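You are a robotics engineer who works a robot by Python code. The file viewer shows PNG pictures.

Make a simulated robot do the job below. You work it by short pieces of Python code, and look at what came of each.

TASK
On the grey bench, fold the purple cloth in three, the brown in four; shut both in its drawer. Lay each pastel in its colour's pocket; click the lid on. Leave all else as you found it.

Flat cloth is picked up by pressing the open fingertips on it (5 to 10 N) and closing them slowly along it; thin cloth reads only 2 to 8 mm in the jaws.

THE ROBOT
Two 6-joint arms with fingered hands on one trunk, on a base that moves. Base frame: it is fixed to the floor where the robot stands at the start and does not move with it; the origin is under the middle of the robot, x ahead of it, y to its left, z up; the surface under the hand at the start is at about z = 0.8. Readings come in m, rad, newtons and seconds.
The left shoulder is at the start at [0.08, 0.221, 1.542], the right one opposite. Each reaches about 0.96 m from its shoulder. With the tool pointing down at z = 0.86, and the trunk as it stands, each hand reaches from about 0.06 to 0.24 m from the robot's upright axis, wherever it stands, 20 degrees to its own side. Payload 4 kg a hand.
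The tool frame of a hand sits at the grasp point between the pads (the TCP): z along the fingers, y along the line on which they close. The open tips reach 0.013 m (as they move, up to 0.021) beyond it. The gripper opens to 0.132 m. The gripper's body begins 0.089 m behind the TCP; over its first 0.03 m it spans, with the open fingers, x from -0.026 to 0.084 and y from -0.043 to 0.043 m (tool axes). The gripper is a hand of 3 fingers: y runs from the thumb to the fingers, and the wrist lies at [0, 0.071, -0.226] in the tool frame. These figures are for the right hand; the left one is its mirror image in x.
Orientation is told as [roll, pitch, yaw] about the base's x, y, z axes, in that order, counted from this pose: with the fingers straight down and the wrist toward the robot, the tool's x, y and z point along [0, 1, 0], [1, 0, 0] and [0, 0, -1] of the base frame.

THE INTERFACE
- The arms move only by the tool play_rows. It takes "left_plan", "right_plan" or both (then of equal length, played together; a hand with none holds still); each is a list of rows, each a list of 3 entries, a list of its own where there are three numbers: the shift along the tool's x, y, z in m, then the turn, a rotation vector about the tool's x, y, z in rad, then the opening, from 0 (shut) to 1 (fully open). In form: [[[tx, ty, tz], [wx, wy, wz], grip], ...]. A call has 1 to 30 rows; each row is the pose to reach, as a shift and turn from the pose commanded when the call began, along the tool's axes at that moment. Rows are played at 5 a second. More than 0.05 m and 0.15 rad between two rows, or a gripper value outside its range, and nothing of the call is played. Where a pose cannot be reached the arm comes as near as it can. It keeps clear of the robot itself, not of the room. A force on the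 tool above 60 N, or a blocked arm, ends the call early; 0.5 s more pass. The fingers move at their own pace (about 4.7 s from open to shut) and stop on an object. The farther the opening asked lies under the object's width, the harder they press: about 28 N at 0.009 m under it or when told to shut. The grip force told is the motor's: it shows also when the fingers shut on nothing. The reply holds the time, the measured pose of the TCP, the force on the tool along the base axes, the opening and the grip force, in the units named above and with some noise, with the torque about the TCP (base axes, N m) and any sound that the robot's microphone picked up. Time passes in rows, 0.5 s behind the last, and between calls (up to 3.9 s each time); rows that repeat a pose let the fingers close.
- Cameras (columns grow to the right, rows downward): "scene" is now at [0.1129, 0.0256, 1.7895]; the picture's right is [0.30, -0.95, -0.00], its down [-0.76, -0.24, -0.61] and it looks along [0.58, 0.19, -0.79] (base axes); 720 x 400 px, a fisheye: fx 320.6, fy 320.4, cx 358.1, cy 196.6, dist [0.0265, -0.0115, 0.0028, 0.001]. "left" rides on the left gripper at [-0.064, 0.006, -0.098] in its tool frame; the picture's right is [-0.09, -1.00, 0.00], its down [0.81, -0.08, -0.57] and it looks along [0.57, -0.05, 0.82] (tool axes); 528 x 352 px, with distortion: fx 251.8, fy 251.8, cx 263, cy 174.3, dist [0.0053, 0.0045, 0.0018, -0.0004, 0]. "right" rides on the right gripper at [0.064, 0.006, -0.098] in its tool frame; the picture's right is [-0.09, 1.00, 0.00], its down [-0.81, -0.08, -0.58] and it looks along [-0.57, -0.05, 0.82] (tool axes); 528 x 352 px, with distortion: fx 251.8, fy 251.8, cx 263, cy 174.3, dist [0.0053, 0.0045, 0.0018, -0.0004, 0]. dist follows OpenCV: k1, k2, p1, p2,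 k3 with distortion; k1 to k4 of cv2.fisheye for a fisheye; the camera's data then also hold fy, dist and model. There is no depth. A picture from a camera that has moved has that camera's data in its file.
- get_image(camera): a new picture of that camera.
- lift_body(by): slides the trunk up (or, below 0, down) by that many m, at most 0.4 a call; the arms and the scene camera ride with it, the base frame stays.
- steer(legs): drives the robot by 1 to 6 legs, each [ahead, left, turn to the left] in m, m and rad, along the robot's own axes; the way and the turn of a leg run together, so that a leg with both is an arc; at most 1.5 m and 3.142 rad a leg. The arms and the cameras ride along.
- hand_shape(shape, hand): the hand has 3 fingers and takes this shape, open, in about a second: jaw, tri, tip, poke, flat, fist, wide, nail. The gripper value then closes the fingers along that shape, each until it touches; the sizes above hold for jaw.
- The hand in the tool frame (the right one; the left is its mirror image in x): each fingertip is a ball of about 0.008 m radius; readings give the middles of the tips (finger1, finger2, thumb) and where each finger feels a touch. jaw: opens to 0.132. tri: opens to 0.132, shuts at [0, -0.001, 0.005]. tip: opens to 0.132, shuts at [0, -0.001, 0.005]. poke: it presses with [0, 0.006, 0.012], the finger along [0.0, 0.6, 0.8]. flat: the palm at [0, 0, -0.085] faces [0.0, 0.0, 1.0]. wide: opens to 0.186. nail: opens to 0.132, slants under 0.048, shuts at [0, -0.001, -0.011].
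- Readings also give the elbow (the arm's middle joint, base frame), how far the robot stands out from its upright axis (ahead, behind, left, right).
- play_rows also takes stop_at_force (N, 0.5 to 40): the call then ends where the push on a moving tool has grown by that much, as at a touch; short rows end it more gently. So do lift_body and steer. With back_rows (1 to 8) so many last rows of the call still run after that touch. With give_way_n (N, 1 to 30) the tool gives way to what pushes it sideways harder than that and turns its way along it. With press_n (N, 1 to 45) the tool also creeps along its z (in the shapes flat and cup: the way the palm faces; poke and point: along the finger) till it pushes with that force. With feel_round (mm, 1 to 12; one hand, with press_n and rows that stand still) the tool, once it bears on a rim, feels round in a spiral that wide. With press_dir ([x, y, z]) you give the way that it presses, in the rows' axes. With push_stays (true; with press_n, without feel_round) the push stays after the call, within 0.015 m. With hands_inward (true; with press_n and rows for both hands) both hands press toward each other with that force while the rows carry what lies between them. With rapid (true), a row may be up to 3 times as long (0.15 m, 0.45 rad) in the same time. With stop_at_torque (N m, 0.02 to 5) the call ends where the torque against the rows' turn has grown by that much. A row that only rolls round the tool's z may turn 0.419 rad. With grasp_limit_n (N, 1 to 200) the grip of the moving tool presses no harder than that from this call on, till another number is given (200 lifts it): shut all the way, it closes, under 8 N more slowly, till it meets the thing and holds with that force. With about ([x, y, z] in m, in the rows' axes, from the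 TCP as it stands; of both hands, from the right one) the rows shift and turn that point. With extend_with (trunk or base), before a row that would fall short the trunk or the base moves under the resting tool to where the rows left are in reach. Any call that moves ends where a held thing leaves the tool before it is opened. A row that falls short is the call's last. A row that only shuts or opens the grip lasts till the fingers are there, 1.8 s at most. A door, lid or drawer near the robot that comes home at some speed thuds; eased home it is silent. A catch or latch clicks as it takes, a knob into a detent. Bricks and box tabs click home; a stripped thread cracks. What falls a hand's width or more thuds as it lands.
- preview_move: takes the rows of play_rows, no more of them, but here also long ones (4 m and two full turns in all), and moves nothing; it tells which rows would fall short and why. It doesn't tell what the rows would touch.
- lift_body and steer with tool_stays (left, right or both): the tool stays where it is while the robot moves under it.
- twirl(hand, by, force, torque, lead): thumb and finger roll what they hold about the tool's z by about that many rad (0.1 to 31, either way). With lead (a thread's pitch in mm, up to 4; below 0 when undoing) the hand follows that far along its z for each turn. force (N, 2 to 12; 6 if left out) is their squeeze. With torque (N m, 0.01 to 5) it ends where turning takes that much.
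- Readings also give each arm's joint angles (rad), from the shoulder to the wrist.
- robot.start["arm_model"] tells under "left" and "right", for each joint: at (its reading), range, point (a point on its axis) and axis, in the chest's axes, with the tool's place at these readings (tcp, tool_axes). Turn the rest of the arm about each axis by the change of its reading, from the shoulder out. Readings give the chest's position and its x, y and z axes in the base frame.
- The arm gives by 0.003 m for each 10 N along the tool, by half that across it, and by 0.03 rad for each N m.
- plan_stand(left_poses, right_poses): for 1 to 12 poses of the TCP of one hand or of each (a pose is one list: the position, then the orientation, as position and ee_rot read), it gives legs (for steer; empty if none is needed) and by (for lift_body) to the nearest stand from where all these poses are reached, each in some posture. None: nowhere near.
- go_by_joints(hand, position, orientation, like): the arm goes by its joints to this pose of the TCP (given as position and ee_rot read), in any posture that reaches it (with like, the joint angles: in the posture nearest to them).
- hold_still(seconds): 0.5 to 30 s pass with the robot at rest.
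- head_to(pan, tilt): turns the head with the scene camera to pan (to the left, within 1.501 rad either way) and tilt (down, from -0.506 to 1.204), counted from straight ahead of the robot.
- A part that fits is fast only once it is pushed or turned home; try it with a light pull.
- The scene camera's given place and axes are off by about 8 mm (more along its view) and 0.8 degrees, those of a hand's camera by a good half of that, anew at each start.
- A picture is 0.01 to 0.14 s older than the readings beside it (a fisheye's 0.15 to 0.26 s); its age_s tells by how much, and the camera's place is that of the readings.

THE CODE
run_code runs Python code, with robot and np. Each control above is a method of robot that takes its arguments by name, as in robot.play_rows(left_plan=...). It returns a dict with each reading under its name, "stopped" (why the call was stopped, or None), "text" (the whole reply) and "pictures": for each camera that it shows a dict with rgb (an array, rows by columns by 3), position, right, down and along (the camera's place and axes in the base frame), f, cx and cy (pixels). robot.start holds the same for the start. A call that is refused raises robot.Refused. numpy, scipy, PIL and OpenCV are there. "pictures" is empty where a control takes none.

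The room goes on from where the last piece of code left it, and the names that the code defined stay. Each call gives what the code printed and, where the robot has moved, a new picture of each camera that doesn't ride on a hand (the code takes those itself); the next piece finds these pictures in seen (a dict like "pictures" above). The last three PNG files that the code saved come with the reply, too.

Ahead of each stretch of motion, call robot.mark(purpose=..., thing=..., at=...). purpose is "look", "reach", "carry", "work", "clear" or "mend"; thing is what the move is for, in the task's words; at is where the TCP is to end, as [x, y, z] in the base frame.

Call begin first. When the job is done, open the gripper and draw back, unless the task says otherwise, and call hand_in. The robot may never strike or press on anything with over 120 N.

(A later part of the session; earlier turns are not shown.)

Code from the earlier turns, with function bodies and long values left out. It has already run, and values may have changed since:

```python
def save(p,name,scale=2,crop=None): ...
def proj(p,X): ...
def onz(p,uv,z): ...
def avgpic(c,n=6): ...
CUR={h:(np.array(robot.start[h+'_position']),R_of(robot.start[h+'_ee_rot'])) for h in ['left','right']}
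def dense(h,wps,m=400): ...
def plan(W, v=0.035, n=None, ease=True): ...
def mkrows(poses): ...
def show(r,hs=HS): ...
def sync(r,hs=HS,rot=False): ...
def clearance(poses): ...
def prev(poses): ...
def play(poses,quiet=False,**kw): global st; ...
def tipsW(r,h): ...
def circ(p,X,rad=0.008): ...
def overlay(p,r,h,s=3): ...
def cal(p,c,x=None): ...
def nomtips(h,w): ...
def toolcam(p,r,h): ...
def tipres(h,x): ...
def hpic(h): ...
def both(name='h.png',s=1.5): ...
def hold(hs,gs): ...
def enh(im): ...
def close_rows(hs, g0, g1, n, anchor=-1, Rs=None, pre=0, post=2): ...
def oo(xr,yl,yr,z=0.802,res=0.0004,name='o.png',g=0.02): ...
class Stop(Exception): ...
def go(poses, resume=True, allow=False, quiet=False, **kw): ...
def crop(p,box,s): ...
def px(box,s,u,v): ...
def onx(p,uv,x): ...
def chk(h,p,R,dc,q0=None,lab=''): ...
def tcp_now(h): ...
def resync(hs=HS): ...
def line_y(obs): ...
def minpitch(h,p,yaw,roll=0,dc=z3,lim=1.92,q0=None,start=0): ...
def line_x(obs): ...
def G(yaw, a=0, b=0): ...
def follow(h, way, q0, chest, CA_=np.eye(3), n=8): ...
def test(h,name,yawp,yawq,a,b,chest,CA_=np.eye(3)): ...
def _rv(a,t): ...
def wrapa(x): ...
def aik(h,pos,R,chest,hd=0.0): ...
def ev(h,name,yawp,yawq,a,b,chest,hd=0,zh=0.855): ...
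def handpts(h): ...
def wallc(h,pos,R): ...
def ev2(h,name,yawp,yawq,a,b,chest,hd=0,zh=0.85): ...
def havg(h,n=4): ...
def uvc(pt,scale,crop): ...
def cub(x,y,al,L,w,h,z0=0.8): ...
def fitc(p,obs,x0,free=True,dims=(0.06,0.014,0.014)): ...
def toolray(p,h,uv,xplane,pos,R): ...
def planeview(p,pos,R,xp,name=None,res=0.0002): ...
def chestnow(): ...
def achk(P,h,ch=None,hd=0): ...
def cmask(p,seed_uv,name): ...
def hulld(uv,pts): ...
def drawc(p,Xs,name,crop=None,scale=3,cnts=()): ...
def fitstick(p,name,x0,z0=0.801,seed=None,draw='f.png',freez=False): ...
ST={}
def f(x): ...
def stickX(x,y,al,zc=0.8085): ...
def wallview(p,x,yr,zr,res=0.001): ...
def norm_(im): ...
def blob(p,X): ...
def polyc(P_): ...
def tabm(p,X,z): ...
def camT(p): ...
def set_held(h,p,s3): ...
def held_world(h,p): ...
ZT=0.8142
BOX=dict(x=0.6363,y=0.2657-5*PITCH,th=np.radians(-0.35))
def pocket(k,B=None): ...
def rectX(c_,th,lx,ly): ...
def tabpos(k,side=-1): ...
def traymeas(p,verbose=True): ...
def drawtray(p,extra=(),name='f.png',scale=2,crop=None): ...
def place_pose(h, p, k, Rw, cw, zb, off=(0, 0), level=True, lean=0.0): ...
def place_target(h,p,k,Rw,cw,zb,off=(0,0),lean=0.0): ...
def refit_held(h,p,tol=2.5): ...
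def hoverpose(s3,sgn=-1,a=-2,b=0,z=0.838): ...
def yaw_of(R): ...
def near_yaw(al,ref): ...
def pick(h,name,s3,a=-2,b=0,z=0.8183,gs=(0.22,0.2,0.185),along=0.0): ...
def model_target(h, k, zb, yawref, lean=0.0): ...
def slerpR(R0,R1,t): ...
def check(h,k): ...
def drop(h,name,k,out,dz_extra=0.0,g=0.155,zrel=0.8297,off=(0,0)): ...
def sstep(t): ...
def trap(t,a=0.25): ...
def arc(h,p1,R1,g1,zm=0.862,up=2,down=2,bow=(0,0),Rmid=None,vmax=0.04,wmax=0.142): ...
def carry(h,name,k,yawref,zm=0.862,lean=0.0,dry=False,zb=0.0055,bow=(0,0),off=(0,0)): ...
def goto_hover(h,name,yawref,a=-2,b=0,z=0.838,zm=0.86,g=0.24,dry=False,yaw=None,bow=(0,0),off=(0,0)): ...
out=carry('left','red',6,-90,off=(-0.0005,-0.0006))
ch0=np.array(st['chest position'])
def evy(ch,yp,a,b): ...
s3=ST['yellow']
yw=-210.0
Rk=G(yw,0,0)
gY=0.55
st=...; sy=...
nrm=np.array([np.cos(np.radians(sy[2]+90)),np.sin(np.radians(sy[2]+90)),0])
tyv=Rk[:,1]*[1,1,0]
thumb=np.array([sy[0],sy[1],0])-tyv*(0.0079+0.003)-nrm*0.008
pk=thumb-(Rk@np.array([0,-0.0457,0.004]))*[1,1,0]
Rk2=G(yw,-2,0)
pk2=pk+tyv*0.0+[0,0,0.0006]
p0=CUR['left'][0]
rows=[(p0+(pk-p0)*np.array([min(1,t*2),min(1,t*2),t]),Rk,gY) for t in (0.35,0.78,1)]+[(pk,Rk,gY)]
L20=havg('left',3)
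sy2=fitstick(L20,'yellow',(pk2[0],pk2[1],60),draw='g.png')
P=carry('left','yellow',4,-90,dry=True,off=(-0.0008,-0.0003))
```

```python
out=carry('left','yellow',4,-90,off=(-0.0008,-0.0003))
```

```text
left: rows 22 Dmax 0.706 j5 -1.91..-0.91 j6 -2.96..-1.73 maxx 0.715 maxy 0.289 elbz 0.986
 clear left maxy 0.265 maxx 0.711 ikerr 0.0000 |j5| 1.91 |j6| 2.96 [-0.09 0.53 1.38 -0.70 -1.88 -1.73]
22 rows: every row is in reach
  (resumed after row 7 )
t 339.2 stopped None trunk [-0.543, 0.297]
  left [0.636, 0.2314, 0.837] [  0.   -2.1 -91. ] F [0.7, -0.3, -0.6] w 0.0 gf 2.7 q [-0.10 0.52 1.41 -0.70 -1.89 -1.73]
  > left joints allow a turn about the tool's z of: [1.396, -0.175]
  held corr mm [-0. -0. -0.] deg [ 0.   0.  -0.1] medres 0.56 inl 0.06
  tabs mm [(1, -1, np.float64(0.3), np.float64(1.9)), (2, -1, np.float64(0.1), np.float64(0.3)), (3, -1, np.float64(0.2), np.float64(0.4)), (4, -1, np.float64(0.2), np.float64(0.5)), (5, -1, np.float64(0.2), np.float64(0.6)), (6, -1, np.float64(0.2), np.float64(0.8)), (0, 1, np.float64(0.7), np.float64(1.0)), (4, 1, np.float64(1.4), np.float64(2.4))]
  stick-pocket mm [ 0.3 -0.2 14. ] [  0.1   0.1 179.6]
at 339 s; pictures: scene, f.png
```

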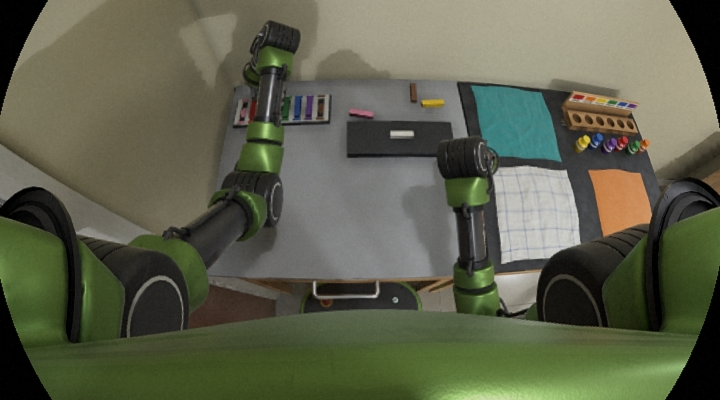

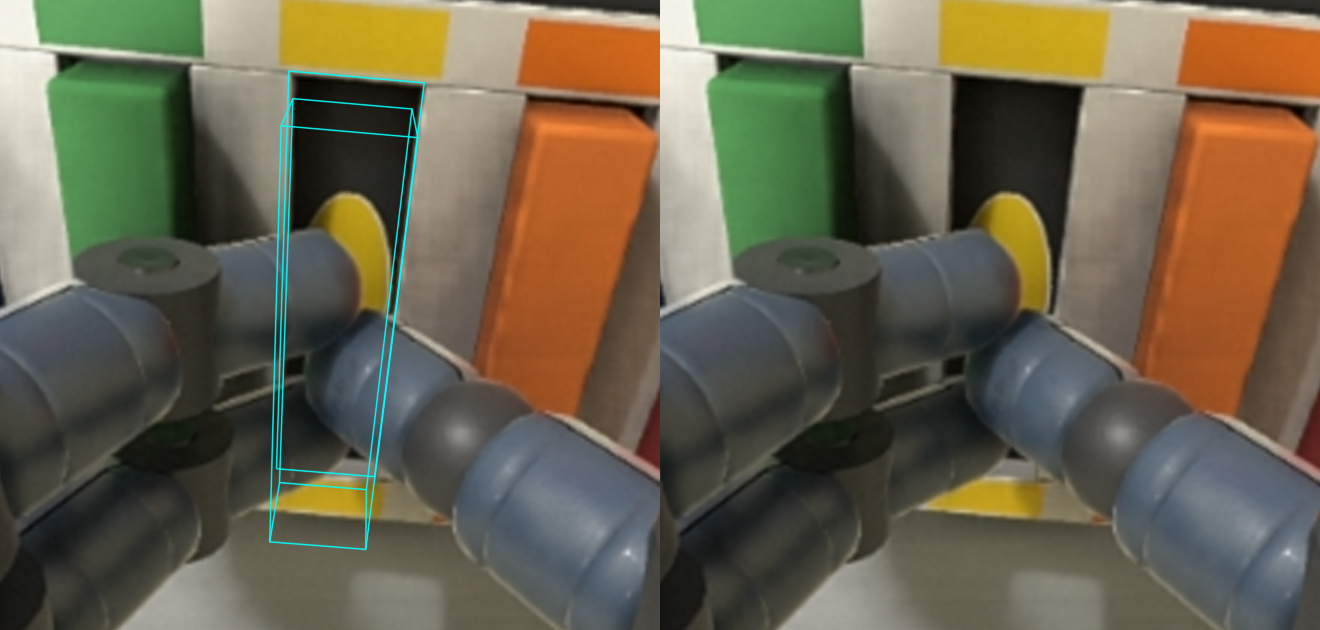

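```python
S3=avgpic('scene',6); R2=havg('right',3)
x0=onz(S3,(432,103),0.81)[0]; print(x0)
sy=fitstick(S3,'yellow',(x0[0],x0[1],92),draw=None)
for n_ in ('brown','pink'): fitstick(S3,n_,ST[n_],draw=None)
save(S3,'s.png',6,crop=(330,70,480,160)); save(R2,'hr.png',2)
print(st['text'][-900:])
```

```text
[ 0.652 -0.205  0.81 ]
yellow: x 0.6532 y -0.2059 ang 95.9  medres 0.24 n 52
brown: x 0.6912 y -0.1537 ang -2.6  medres 0.35 n 43
pink: x 0.6115 y -0.0058 ang 78.6  medres 0.20 n 57
[0.0006, -0.0066, 0.0033]]
left_joint angles: [-0.096, 0.518, 0.0, 1.405, -0.702, -1.892, -1.733]
left_elbow: [0.3, 0.201, 0.984]
right_position: [0.4609, -0.2474, 0.846]
right_ee_rot: [-0.56, -0.098, 1.424]
right_contact_force: [1.4, -3.0, 0.8]
right_torque: [0.39, 0.3, 0.25]
right_gripper_width: 0.032
right_finger_force: 0.1
right_shape: jaw
right_fingertips: [[0.0119, 0.0237, 0.0047], [-0.012, 0.0239, 0.0048], [0.0003, -0.0254, 0.0039]]
right_joint angles: [-0.155, -0.239, 0.0, 2.297, -0.745, -1.71, -1.278]
right_elbow: [0.032, -0.229, 0.918]
left joints allow a turn about the tool's z of: [1.396, -0.175]
trunk travel left (down, up): [-0.543, 0.297]
robot x, y, heading: [0.0017, -0.0012, 0.002]
stands out: [0.68, 0.29, 0.3, 0.32]
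chest position: [0.0055, 0.0001, 1.2907]
chest axes: [[1.0, 0.0017, -0.0022], [-0.0017, 1.0, 0.0001], [0.0022, -0.0001, 1.0]]
head pan, tilt: [0.002, 1.199]
at 339 s; pictures: s.png, hr.png
```

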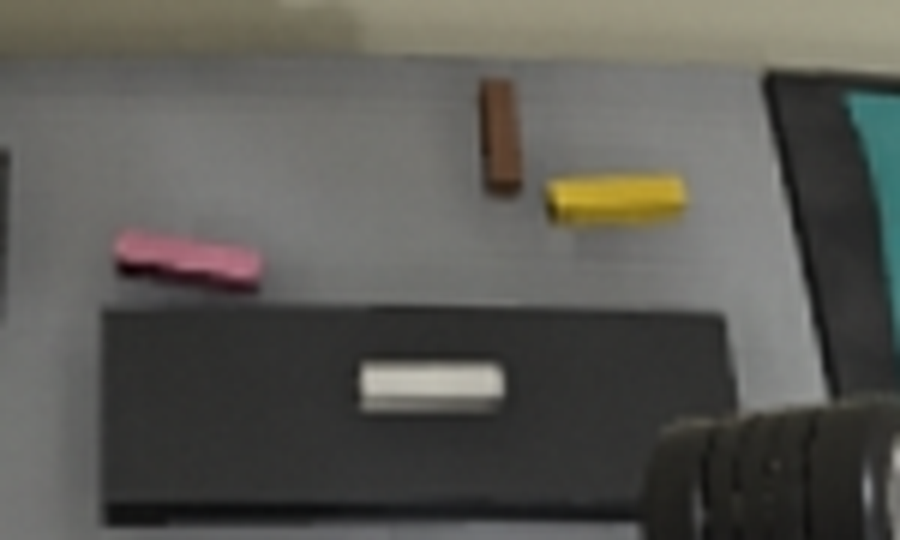

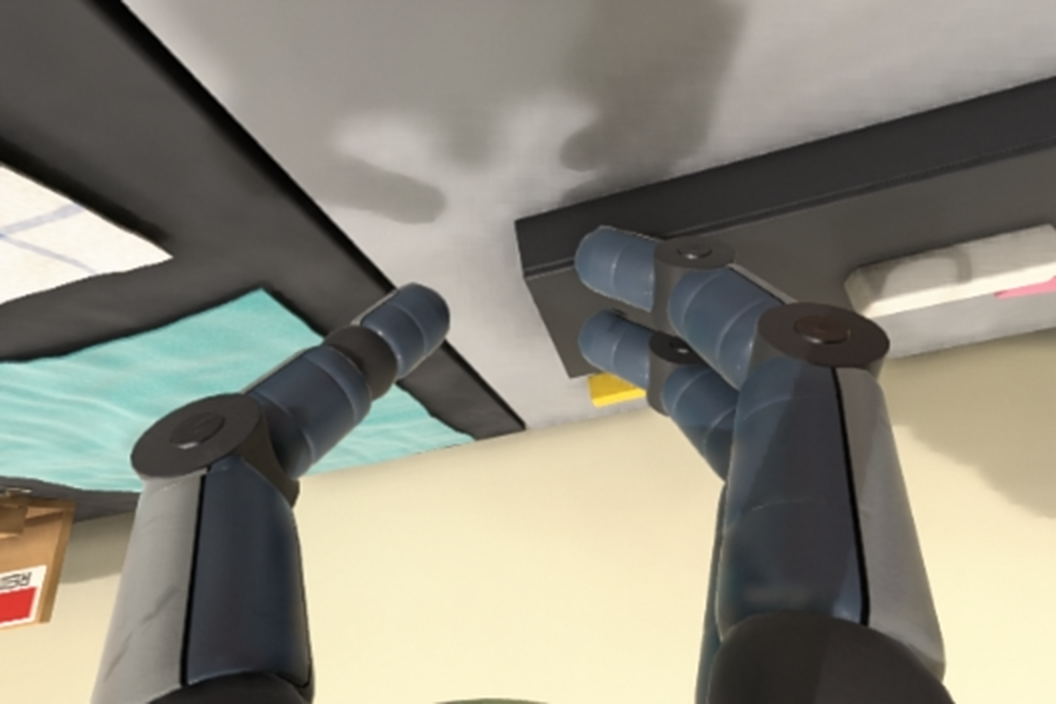

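```python
ST['yellow']=np.array([0.6528,-0.2085,95.9])
s3=ST['yellow']; yw=near_yaw(s3[2],-174); Rk=G(yw,-1,0); gY=0.33
d=(0.0085+0.066*gY)-(0.00785+0.008+0.004)
hp=np.array([s3[0],s3[1],0.838])+Rk[:,1]*[1,1,0]*d
P=arc('left',hp,Rk,gY,zm=0.862,down=1)
print(aik('left',hp-[0,0,0.021],G(yw,-2,0),np.array(st['chest position'])))
if achk(P,'left') and prev(P):
    robot.mark(purpose='mend',thing='yellow pastel',at=[hp[0],hp[1],0.817])
    r=go(P,resume=False); L21=havg('left',3); sy=fitstick(L21,'yellow',s3); print(st['left_fingertips'])
```

```text
(array([-0.718,  0.923,  0.   ,  0.605, -0.527, -1.103, -2.181]), np.float64(0.7071848447153919), array([0.324, 0.008, 1.096]))
  left: rows 16 Dmax 0.698 j5 -1.92..-1.17 j6 -2.23..-1.74 maxx 0.701 maxy 0.289 elbz 0.987
 clear left maxy 0.265 maxx 0.690 ikerr 0.0000 |j5| 1.92 |j6| 2.23 [-0.72 0.90 0.72 -0.53 -1.17 -2.22]
16 rows: every row is in reach
t 343.5 stopped None trunk [-0.543, 0.297]
  left [0.6425, -0.2102, 0.8382] [  -0.2   -1.1 -174. ] F [0.5, -0.6, -0.7] w 0.0425 gf 0.2 q [-0.73 0.89 0.74 -0.53 -1.19 -2.22]
  > left joints allow a turn about the tool's z of: [0.524, -0.349]
yellow: x 0.6539 y -0.2068 ang 94.2  medres 0.48 n 317
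[[-0.012, 0.0292, 0.0061], [0.012, 0.0288, 0.0053], [-0.0002, -0.0309, 0.0042]]
at 343 s; pictures: scene, f.png
```

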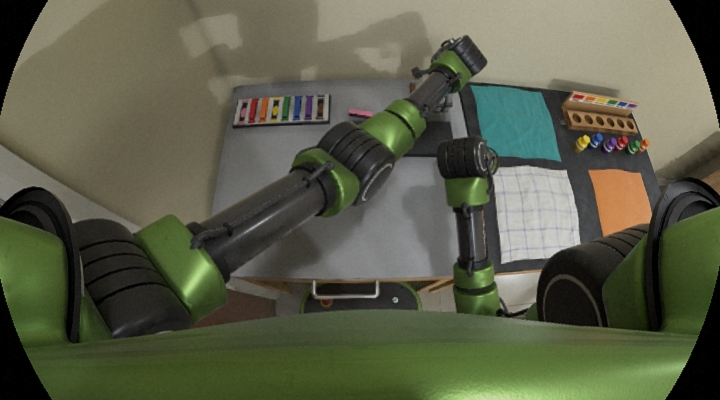

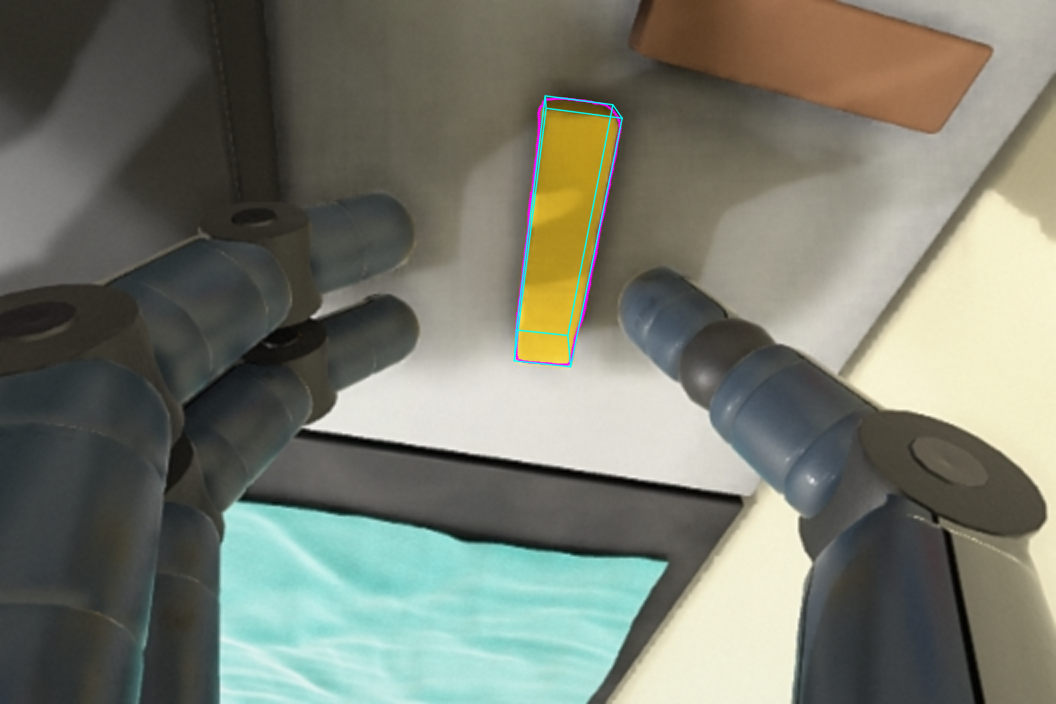

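```python
def carry(h,name,k,yawref,zm=0.86,lean=0.0,dry=False,zb=0.0055,bow=(0,0),off=(0,0),up=3):
    tp,tR,d=model_target(h,k,ZT+zb,yawref,lean); tp=tp+[off[0],off[1],0]
    P=arc(h,tp,tR,0.0,zm=zm,bow=bow,up=up)
    ok=achk(P,h) and prev(P)
    if dry or not ok: return P
    robot.mark(purpose='carry',thing=f'{name} pastel',at=(tp-[0,0,0.006]).tolist())
    go(P,resume=False); return check(h,k)
Rk=G(near_yaw(sy[2],-174),-2,0); tyv=Rk[:,1]*[1,1,0]
pk=np.array([sy[0],sy[1],0.8175])+tyv*0.008
p0=CUR['left'][0]
robot.mark(purpose='reach',thing='yellow pastel',at=pk.tolist())
rows=[(p0+(pk-p0)*np.array([min(1,t*2),min(1,t*2),t]),Rk,0.31) for t in (0.35,0.78,1)]+[(pk,Rk,0.31)]+[(pk,Rk,0.0)]*3
r=go({'left':rows},grasp_limit_n=10,resume=False)
print(r['left_fingertips'])
L22=havg('left',3); sy2=fitstick(L22,'yellow',(pk[0],pk[1],sy[2]),draw='g.png'); set_held('left',L22,sy2)
if 0.009<st['left_gripper_width']<0.017:
    out=carry('left','yellow',4,-90,off=(-0.0005,0.0002))
```

```text
t 346.4 stopped None trunk [-0.543, 0.297]
  left [0.646, -0.2076, 0.8174] [   0.    -2.  -175.8] F [1.0, -0.8, -0.8] w 0.0122 gf 9.6 q [-0.72 0.91 0.65 -0.51 -1.11 -2.23]
  > left_mean force: [0.98, -0.67, -0.53]
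  > left_touch: [[-0.0118, 0.0065, 0.0043], [0.012, 0.0076, 0.0049], [-0.0002, -0.0086, 0.0032]]
  > right_mean force: [1.47, -2.89, 0.99]
  > left joints allow a turn about the tool's z of: [0.524, -0.175]
[[-0.0122, 0.0137, 0.0056], [0.012, 0.0144, 0.0045], [0.0002, -0.0147, 0.0042]]
yellow: x 0.6486 y -0.2078 ang 90.9  medres 0.63 n 357
  left: rows 18 Dmax 0.702 j5 -1.94..-1.12 j6 -2.28..-1.67 maxx 0.705 maxy 0.290 elbz 0.988
 clear left maxy 0.265 maxx 0.694 ikerr 0.0000 |j5| 1.94 |j6| 2.28 [-0.09 0.54 1.36 -0.70 -1.92 -1.67]
18 rows: every row is in reach
t 351.1 stopped None trunk [-0.543, 0.297]
  left [0.6356, 0.2322, 0.8366] [ -0.1  -1.7 -87.2] F [1.1, -0.4, -0.5] w 0.0122 gf 9.9 q [-0.10 0.53 1.38 -0.71 -1.93 -1.68]
  > left_touch: [[-0.0113, 0.0072, 0.0052], [0.0116, 0.0072, 0.0042], [-0.0005, -0.009, 0.0041]]
  > left joints allow a turn about the tool's z of: [1.396, -0.175]
  held corr mm [-1.   0.1  1.9] deg [ 0.  -0.1  1.1] medres 0.50 inl 0.76
  tabs mm [(2, -1, np.float64(0.3), np.float64(0.7)), (3, -1, np.float64(0.1), np.float64(0.2)), (4, -1, np.float64(0.1), np.float64(0.4)), (5, -1, np.float64(0.1), np.float64(0.5)), (6, -1, np.float64(0.1), np.float64(0.6)), (7, -1, np.float64(0.3), np.float64(-0.1))]
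  stick-pocket mm [ 0.5  0.5 14. ] [ -0.1  -0.  179.5]
at 351 s; pictures: scene, g.png, f.png
```

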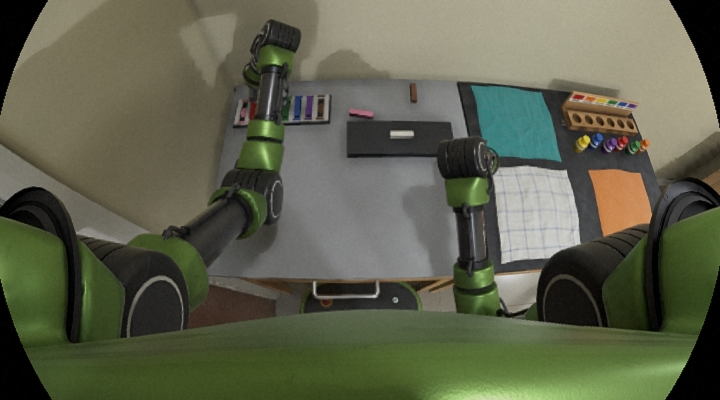

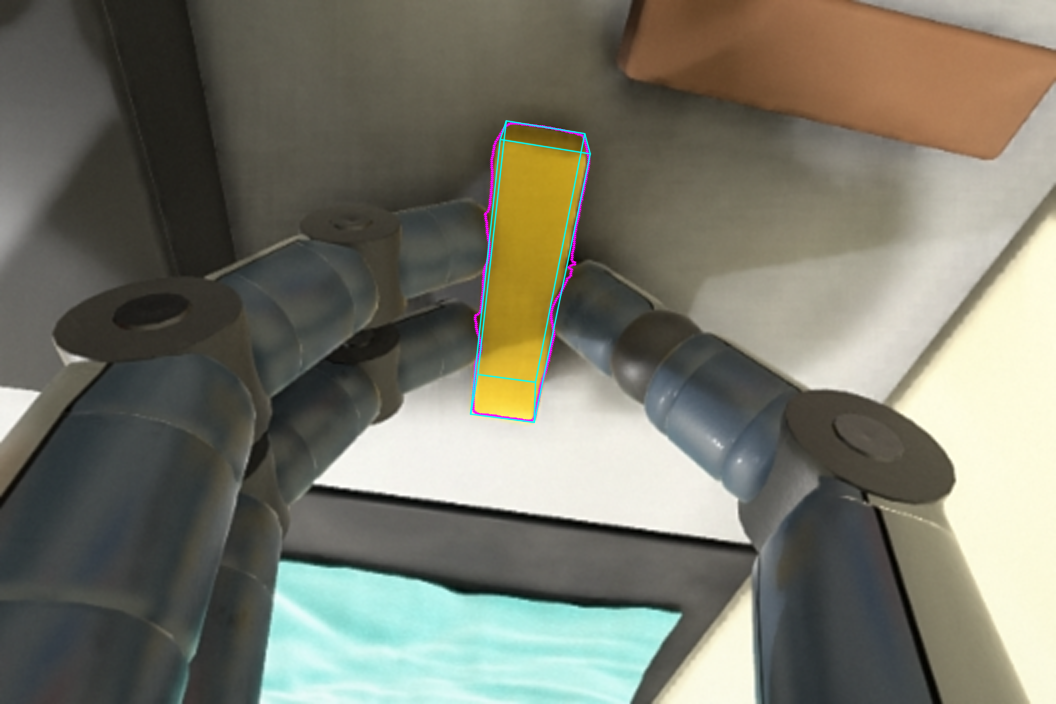

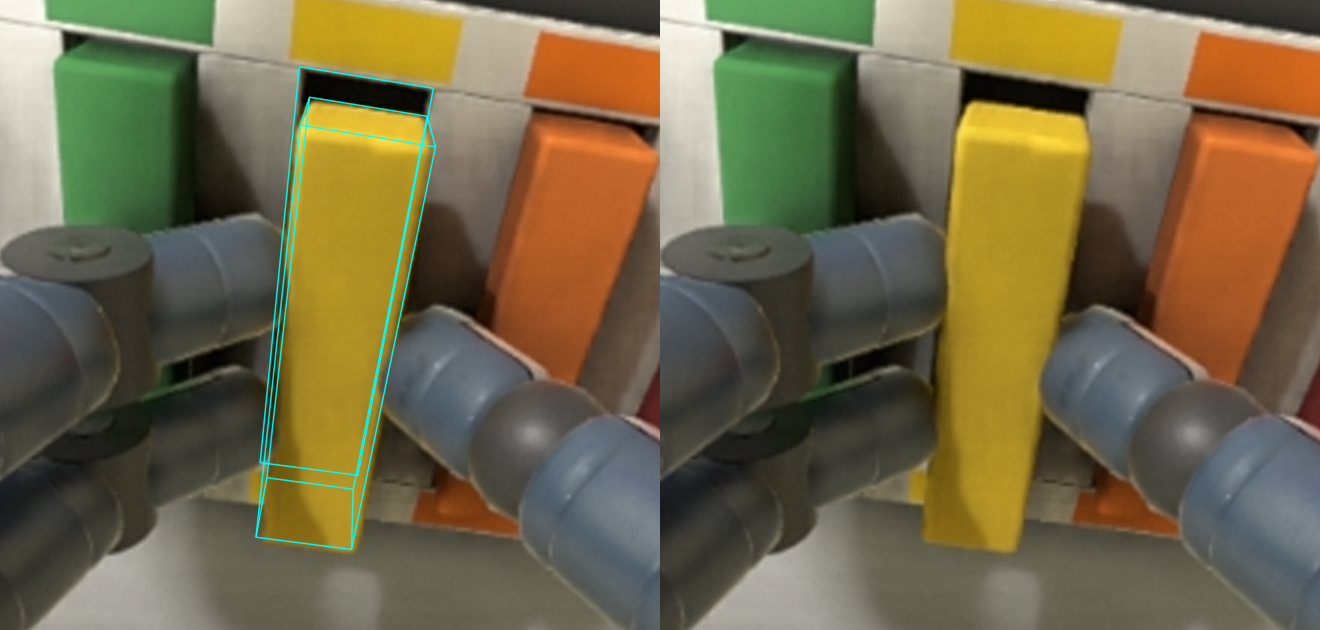

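```python
L23=drop('left','yellow',4,out,zrel=0.8303,g=0.142)
ST['brown']=fitstick(L21,'brown',ST['brown'],draw=None)
ch=np.array(st['chest position'])
for along in (0,-0.008):
  for a,b in [(-2,0),(-2,3),(-2,5),(-3,7)]:
    s3=ST['brown']; pk=np.array([s3[0]+along,s3[1],0.818]); pl=np.array([*pocket(0)[:2],0.83])+[along,0,0]
    o=[]
    for pos,yw in [(pk,87.7),(pk+[0,0,0.04],87.7),((pk+pl)/2+[0,0,0.035],89),(pl,90)]:
        q,D,e=aik('right',pos,G(yw,a,b),ch); o.append('D%.3f j5 %s x%.3f'%(D,'-' if q is None else '%.2f'%q[5],wallc('right',pos,G(yw,a,b))[0]))
    print(along,a,b,' | '.join(o))
```

```text
corr mm [-0.4 -0.2] dz -6.5 dal 0.2
t 352.1 stopped None trunk [-0.543, 0.297]
  left [0.6354, 0.2313, 0.8308] [ -0.1  -1.7 -87.2] F [1.3, -1.7, 2.5] w 0.0122 gf 10.3 q [-0.10 0.53 1.37 -0.71 -1.92 -1.67]
  > left_touch: [[-0.0113, 0.0087, 0.0053], [0.012, 0.0071, 0.0048], [-0.0007, -0.011, 0.0036]]
  > left joints allow a turn about the tool's z of: [1.396, -0.175]
t 353.3 stopped None trunk [-0.543, 0.297]
  left [0.6354, 0.2315, 0.8304] [ -0.1  -1.7 -87.2] F [1.6, -1.3, 2.6] w 0.0198 gf 0.0 q [-0.10 0.53 1.37 -0.71 -1.92 -1.67]
  > left_mean force: [1.45, -1.47, 2.68]
  > left_touch: [[-0.0119, 0.0198, 0.0054], [0.0116, 0.0225, 0.0062], [-0.0003, -0.0243, 0.0052]]
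  > right_mean force: [1.5, -2.85, 0.94]
  > left joints allow a turn about the tool's z of: [1.396, -0.175]
brown: x 0.6916 y -0.1564 ang -1.7  medres 0.18 n 292
0 -2 0 D0.673 j5 -1.82 x0.760 | D0.660 j5 -1.90 x0.760 | D0.670 j5 -1.99 x0.731 | D0.716 j5 -1.85 x0.701
0 -2 3 D0.663 j5 -1.81 x0.748 | D0.649 j5 -1.89 x0.748 | D0.660 j5 -1.98 x0.719 | D0.707 j5 -1.88 x0.689
0 -2 5 D0.656 j5 -1.80 x0.740 | D0.642 j5 -1.88 x0.740 | D0.654 j5 -1.98 x0.711 | D0.702 j5 -1.90 x0.682
0 -3 7 D0.648 j5 -1.79 x0.733 | D0.634 j5 -1.87 x0.733 | D0.645 j5 -1.96 x0.703 | D0.693 j5 -1.90 x0.674
-0.008 -2 0 D0.666 j5 -1.84 x0.752 | D0.652 j5 -1.92 x0.752 | D0.664 j5 -2.01 x0.723 | D0.710 j5 -1.90 x0.693
-0.008 -2 3 D0.655 j5 -1.83 x0.740 | D0.641 j5 -1.91 x0.740 | D0.653 j5 -2.00 x0.711 | D0.701 j5 -1.92 x0.681
-0.008 -2 5 D0.648 j5 -1.82 x0.732 | D0.634 j5 -1.90 x0.732 | D0.647 j5 -1.99 x0.703 | D0.696 j5 -1.93 x0.674
-0.008 -3 7 D0.640 j5 -1.80 x0.725 | D0.626 j5 -1.88 x0.725 | D0.639 j5 -1.98 x0.695 | D0.687 j5 -1.93 x0.666
at 353 s; pictures: scene, d.png
```

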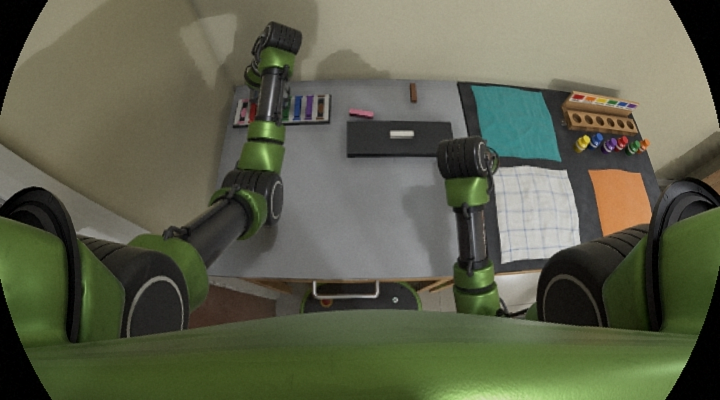

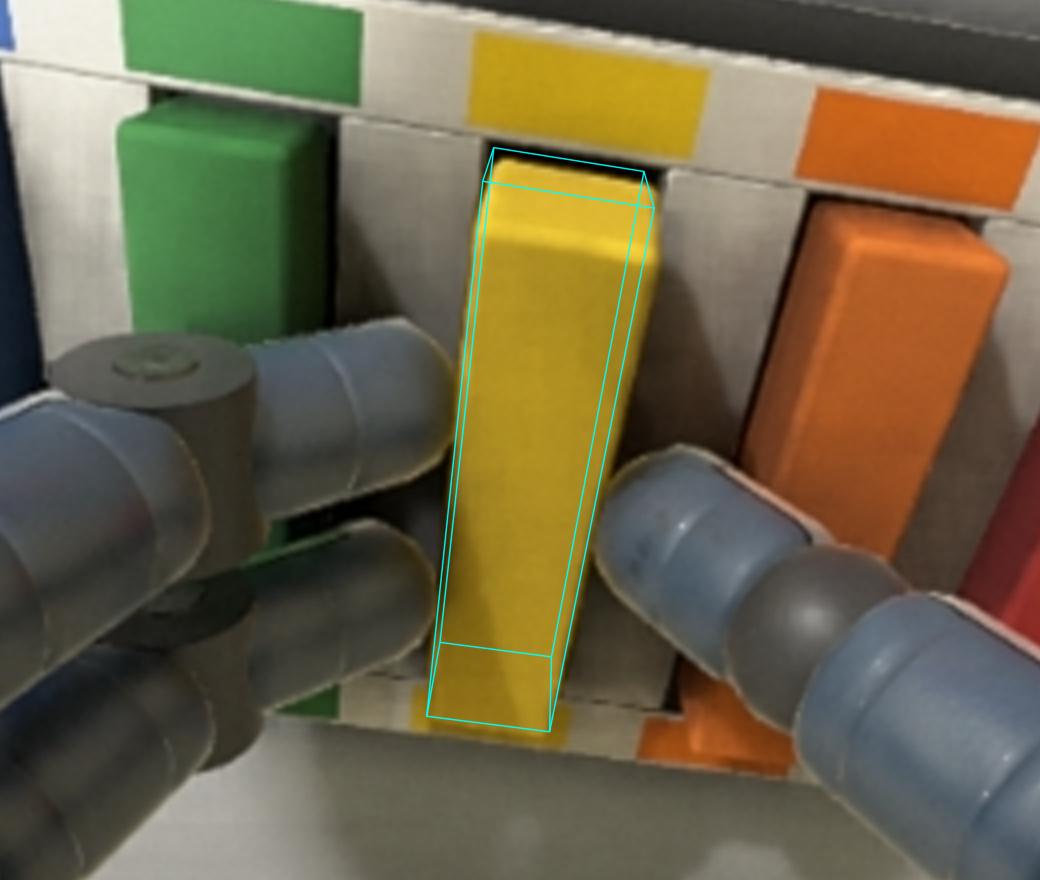

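```python
p1,R1_=CUR['left']
r=go({'left':[(p1+[0,0,d],R1_,0.142) for d in (0.002,0.0045)]},resume=False,allow=True)
q=havg('left',2); uv=np.ravel(proj(q,pocket(4))); crop=(int(uv[0])-130,max(0,int(uv[1])-115),int(uv[0])+130,max(0,int(uv[1])-115)+220)
drawc(q,[stickX(*pocket(4)[:2],BOX['th'],0.8085+0.0075)],'d.png',crop=crop,scale=4);
```

```text
t 354.5 stopped None trunk [-0.543, 0.297]
  left [0.6352, 0.2318, 0.8348] [ -0.1  -1.7 -87.2] F [1.9, -1.6, 0.6] w 0.0184 gf 0.2 q [-0.10 0.53 1.38 -0.71 -1.92 -1.68]
  > left_touch: [[-0.0118, 0.0261, 0.0083], -, [-0.0002, -0.028, 0.0065]]
  > left joints allow a turn about the tool's z of: [1.396, -0.175]
at 354 s; pictures: scene, d.png
```

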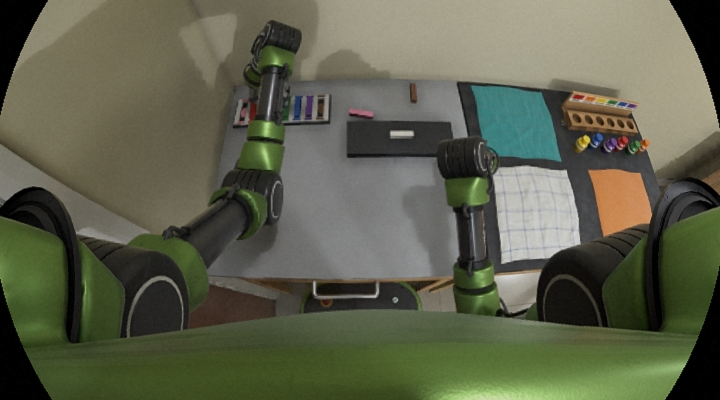

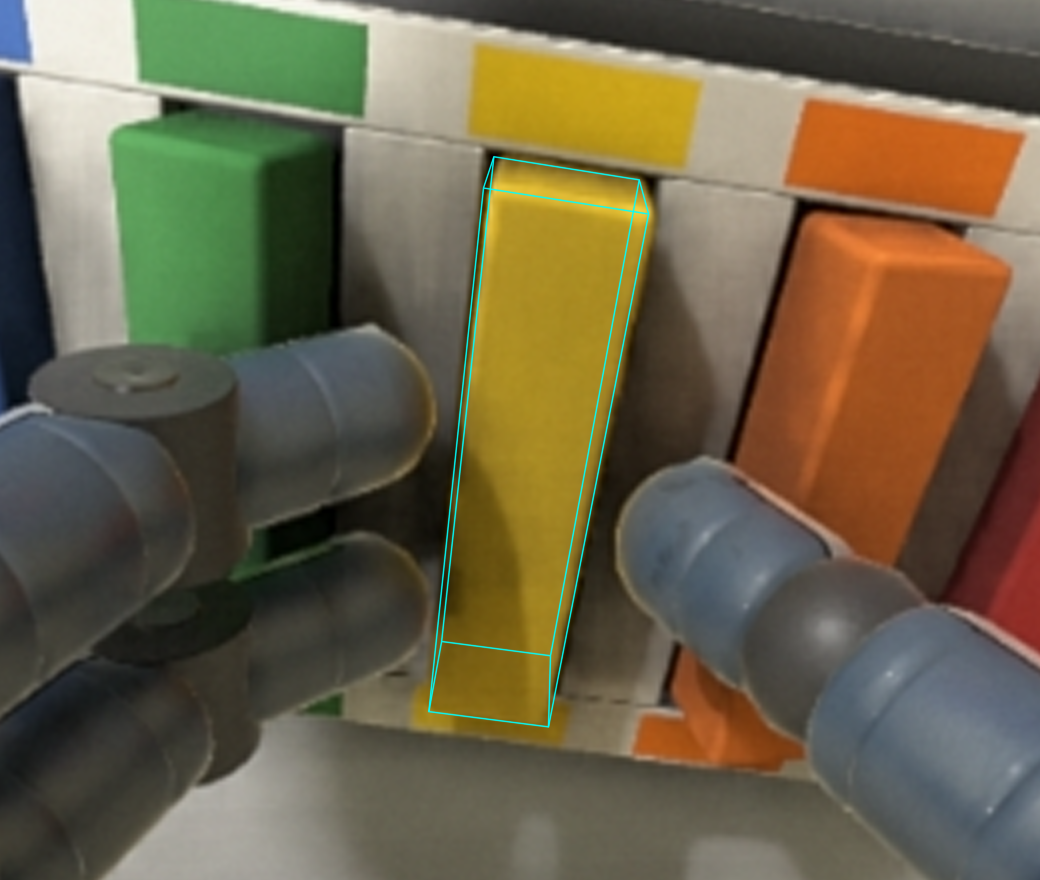

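```python
p1,R1_=CUR['left']
r=go({'left':[(p1+[0,0,d],R1_,0.142) for d in (0.003,0.009,0.018,0.024)]},resume=False,allow=True)
L24=havg('left',3)
drawc(L24,[stickX(*pocket(k)[:2],BOX['th'],0.8085+0.0075) for k in (1,2,3,4,5,6)],'d.png',crop=(40,20,500,240),scale=3); save(L24,'hl.png',3,crop=(40,20,500,240))
```

```text
t 355.8 stopped None trunk [-0.543, 0.297]
  left [0.6353, 0.2314, 0.8588] [ -0.1  -1.7 -87.2] F [1.1, -0.8, -1.6] w 0.0184 gf 0.0 q [-0.10 0.55 1.43 -0.73 -1.97 -1.72]
  > left joints allow a turn about the tool's z of: [1.396, 0.0]
at 356 s; pictures: scene, d.png, hl.png
```

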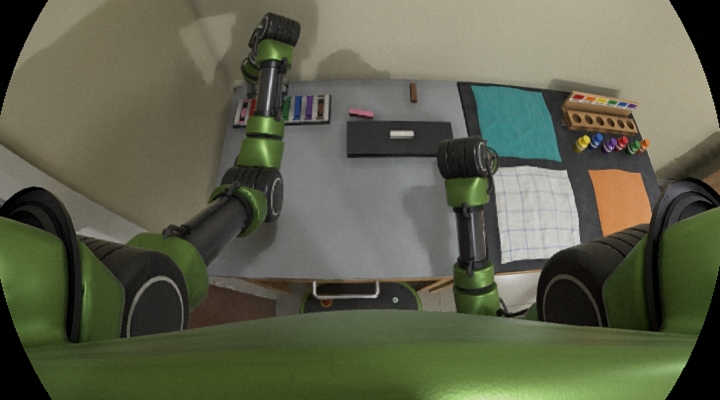

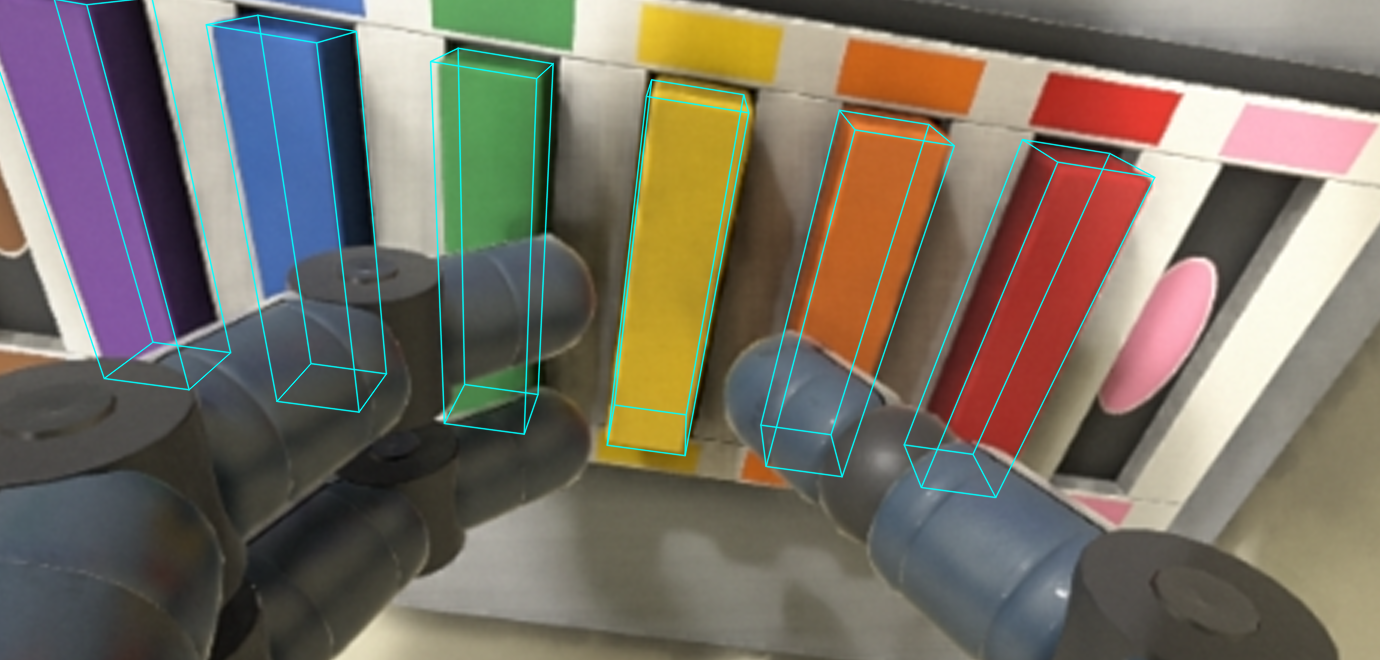

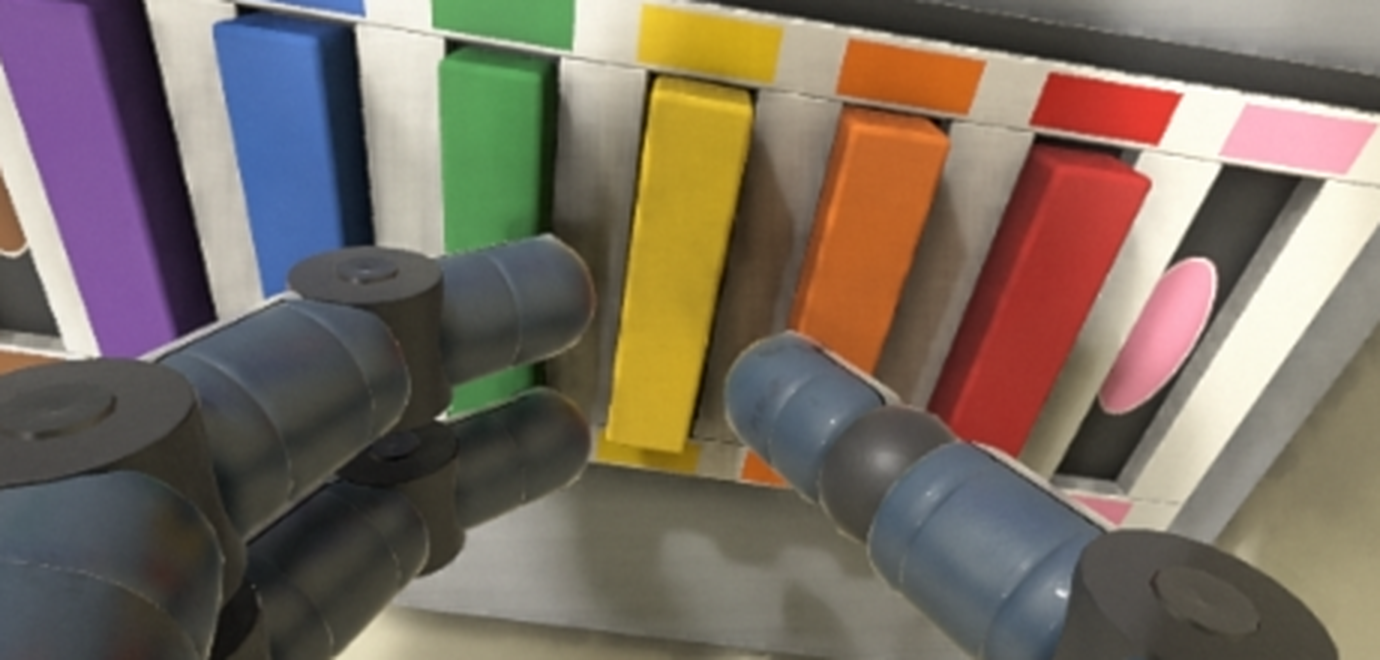

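```python
def pair(Pa,Pb):
    out={}; n=max(len(list(Pa.values())[0]),len(list(Pb.values())[0]))
    for P_ in (Pa,Pb):
        for h,rows in P_.items(): out[h]=list(rows)+[rows[-1]]*(n-len(rows))
    return out
resync(['right'])
PL=arc('left',[0.50,0.255,0.872],G(-152,-2,0),0.24,zm=0.872,up=0,down=0)
s3=ST['brown']; hR=G(near_yaw(s3[2],88),-2,5.5); hp=np.array([s3[0]-0.003,s3[1],0.838])
PR=arc('right',hp,hR,0.24,zm=0.86,up=1,down=1,vmax=0.03)
P=pair(PL,PR)
ok=achk(P,'left')&achk(P,'right')
if ok and prev(P):
    robot.mark(purpose='reach',thing='brown pastel',at=[hp[0],hp[1],0.818])
    r=go(P,resume=False); R3=havg('right',3); sb=fitstick(R3,'brown',s3)
```

```text
left: rows 12 Dmax 0.581 j5 -1.96..-1.62 j6 -2.76..-1.80 maxx 0.692 maxy 0.332 elbz 0.921
  right: rows 12 Dmax 0.643 j5 -1.92..-1.73 j6 -1.52..-1.30 maxx 0.735 maxy -0.027 elbz 0.914
 clear left maxy 0.335 maxx 0.681 ikerr 0.0000 |j5| 1.96 |j6| 2.76 [0.01 0.09 2.14 -0.29 -1.62 -2.76]
 clear right maxy -0.038 maxx 0.724 ikerr 0.0000 |j5| 1.92 |j6| 1.52 [-0.21 0.66 1.15 -0.69 -1.84 -1.47]
12 rows: every row is in reach
t 358.6 stopped None trunk [-0.543, 0.297]
  left [0.5015, 0.2545, 0.8724] [   0.    -2.  -151.6] F [1.9, -0.8, -0.5] w 0.0299 gf 0.1 q [0.01 0.08 2.15 -0.29 -1.63 -2.76]
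  right [0.6886, -0.1557, 0.8376] [-5.3 -2.3 88.5] F [0.4, -0.7, 0.6] w 0.032 gf 0.1 q [-0.21 0.65 1.19 -0.69 -1.85 -1.49]
  > left joints allow a turn about the tool's z of: [0.175, -0.873]
  > right joints allow a turn about the tool's z of: [0.349, -1.571]
brown: x 0.6894 y -0.1564 ang -1.8  medres 0.39 n 265
at 359 s; pictures: scene, f.png
```

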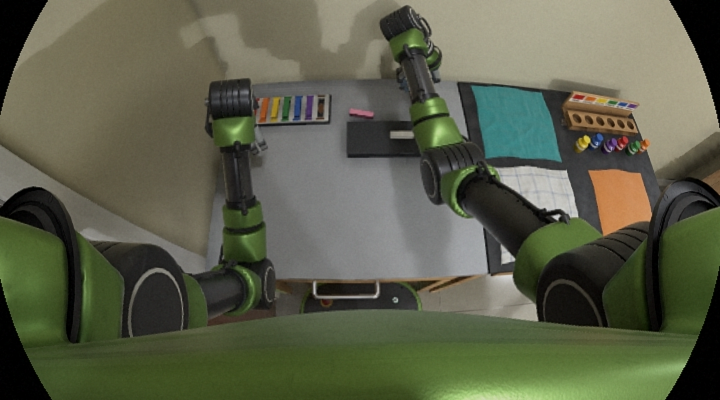

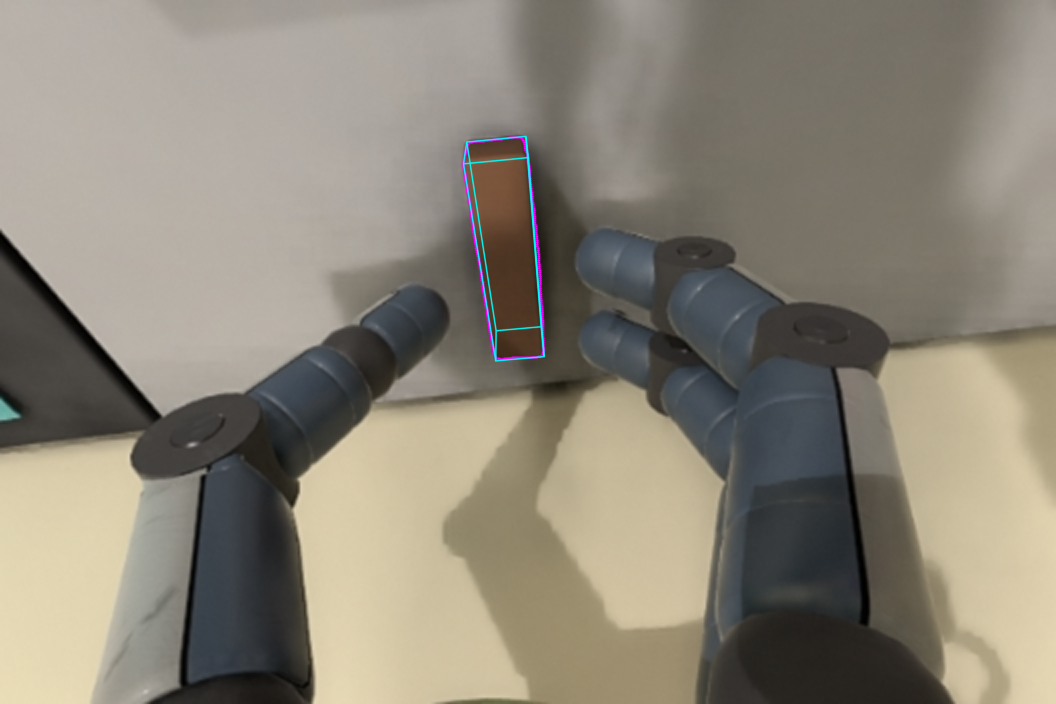

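```python
def pick(h,name,s3,a=-2,b=0,z=0.8178,gs=(0.22,0.2,0.185),along=0.0,lim=10):
    p0,Rc=CUR[h]; yw=near_yaw(s3[2],yaw_of(Rc)); Rk=G(yw,a,b)
    tipmid=Rk@np.array([0,-0.0007,0.0047])
    u=np.array([np.cos(np.radians(s3[2])),np.sin(np.radians(s3[2])),0])
    pk=np.array([s3[0]-tipmid[0],s3[1]-tipmid[1],z])+along*u
    robot.mark(purpose='reach',thing=f'{name} pastel',at=pk.tolist())
    rows=[(p0+(pk-p0)*np.array([min(1,t*2),min(1,t*2),t]),Rk,g) for t,g in zip((0.35,0.78,1),gs)]+[(pk,Rk,gs[-1])]+[(pk,Rk,0.0)]*2
    r=go({h:rows},grasp_limit_n=lim,resume=False)
    p_=havg(h,3); s=fitstick(p_,name,s3,draw='g.png'); set_held(h,p_,s)
    return p_,s
R4,sb2=pick('right','brown',sb,b=5.5,along=-0.001)
if 0.009<st['right_gripper_width']<0.017:
    out=carry('right','brown',0,90,zm=0.853,bow=(0.012,0))
```

```text
t 360.7 stopped None trunk [-0.543, 0.297]
  right [0.6874, -0.1552, 0.8179] [-5.4 -2.3 88.4] F [0.5, -1.5, 0.3] w 0.0122 gf 9.6 q [-0.21 0.64 1.15 -0.68 -1.81 -1.45]
  > left_mean force: [1.89, -0.72, -0.5]
  > right_mean force: [0.47, -1.51, 0.41]
  > right_touch: [[0.0126, 0.0083, 0.0053], [-0.0126, 0.0084, 0.0042], [0.0002, -0.0082, 0.0042]]
  > right joints allow a turn about the tool's z of: [0.349, -1.571]
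brown: x 0.6891 y -0.1546 ang -1.7  medres 0.33 n 287
  right: rows 13 Dmax 0.697 j5 -1.97..-1.82 j6 -1.48..-1.03 maxx 0.734 maxy 0.234 elbz 1.017
 clear right maxy 0.222 maxx 0.723 ikerr 0.0000 |j5| 1.97 |j6| 1.48 [-0.63 0.89 0.74 -0.61 -1.93 -1.03]
13 rows: every row is in reach
t 364.4 stopped None trunk [-0.543, 0.297]
  right [0.6333, 0.1044, 0.8381] [-5.4 -2.4 89.4] F [1.1, -1.0, 0.1] w 0.0126 gf 10.0 q [-0.63 0.86 0.81 -0.61 -1.96 -1.04]
  > right_touch: [[0.0122, 0.0082, 0.005], [-0.0121, 0.0072, 0.005], [0.0001, -0.0085, 0.0032]]
  > right joints allow a turn about the tool's z of: [0.175, -1.92]
  held corr mm [-0.8 -0.5  0. ] deg [-0.  -0.1  0.4] medres 0.39 inl 0.86
  tabs mm [(0, -1, np.float64(0.3), np.float64(-0.8)), (1, -1, np.float64(-0.0), np.float64(-0.9)), (2, -1, np.float64(-0.4), np.float64(-1.1)), (3, -1, np.float64(-0.7), np.float64(-1.4))]
  stick-pocket mm [-0.3  0.6 15. ] [ 0.1  0.  -0.7]
at 364 s; pictures: scene, g.png, f.png
```

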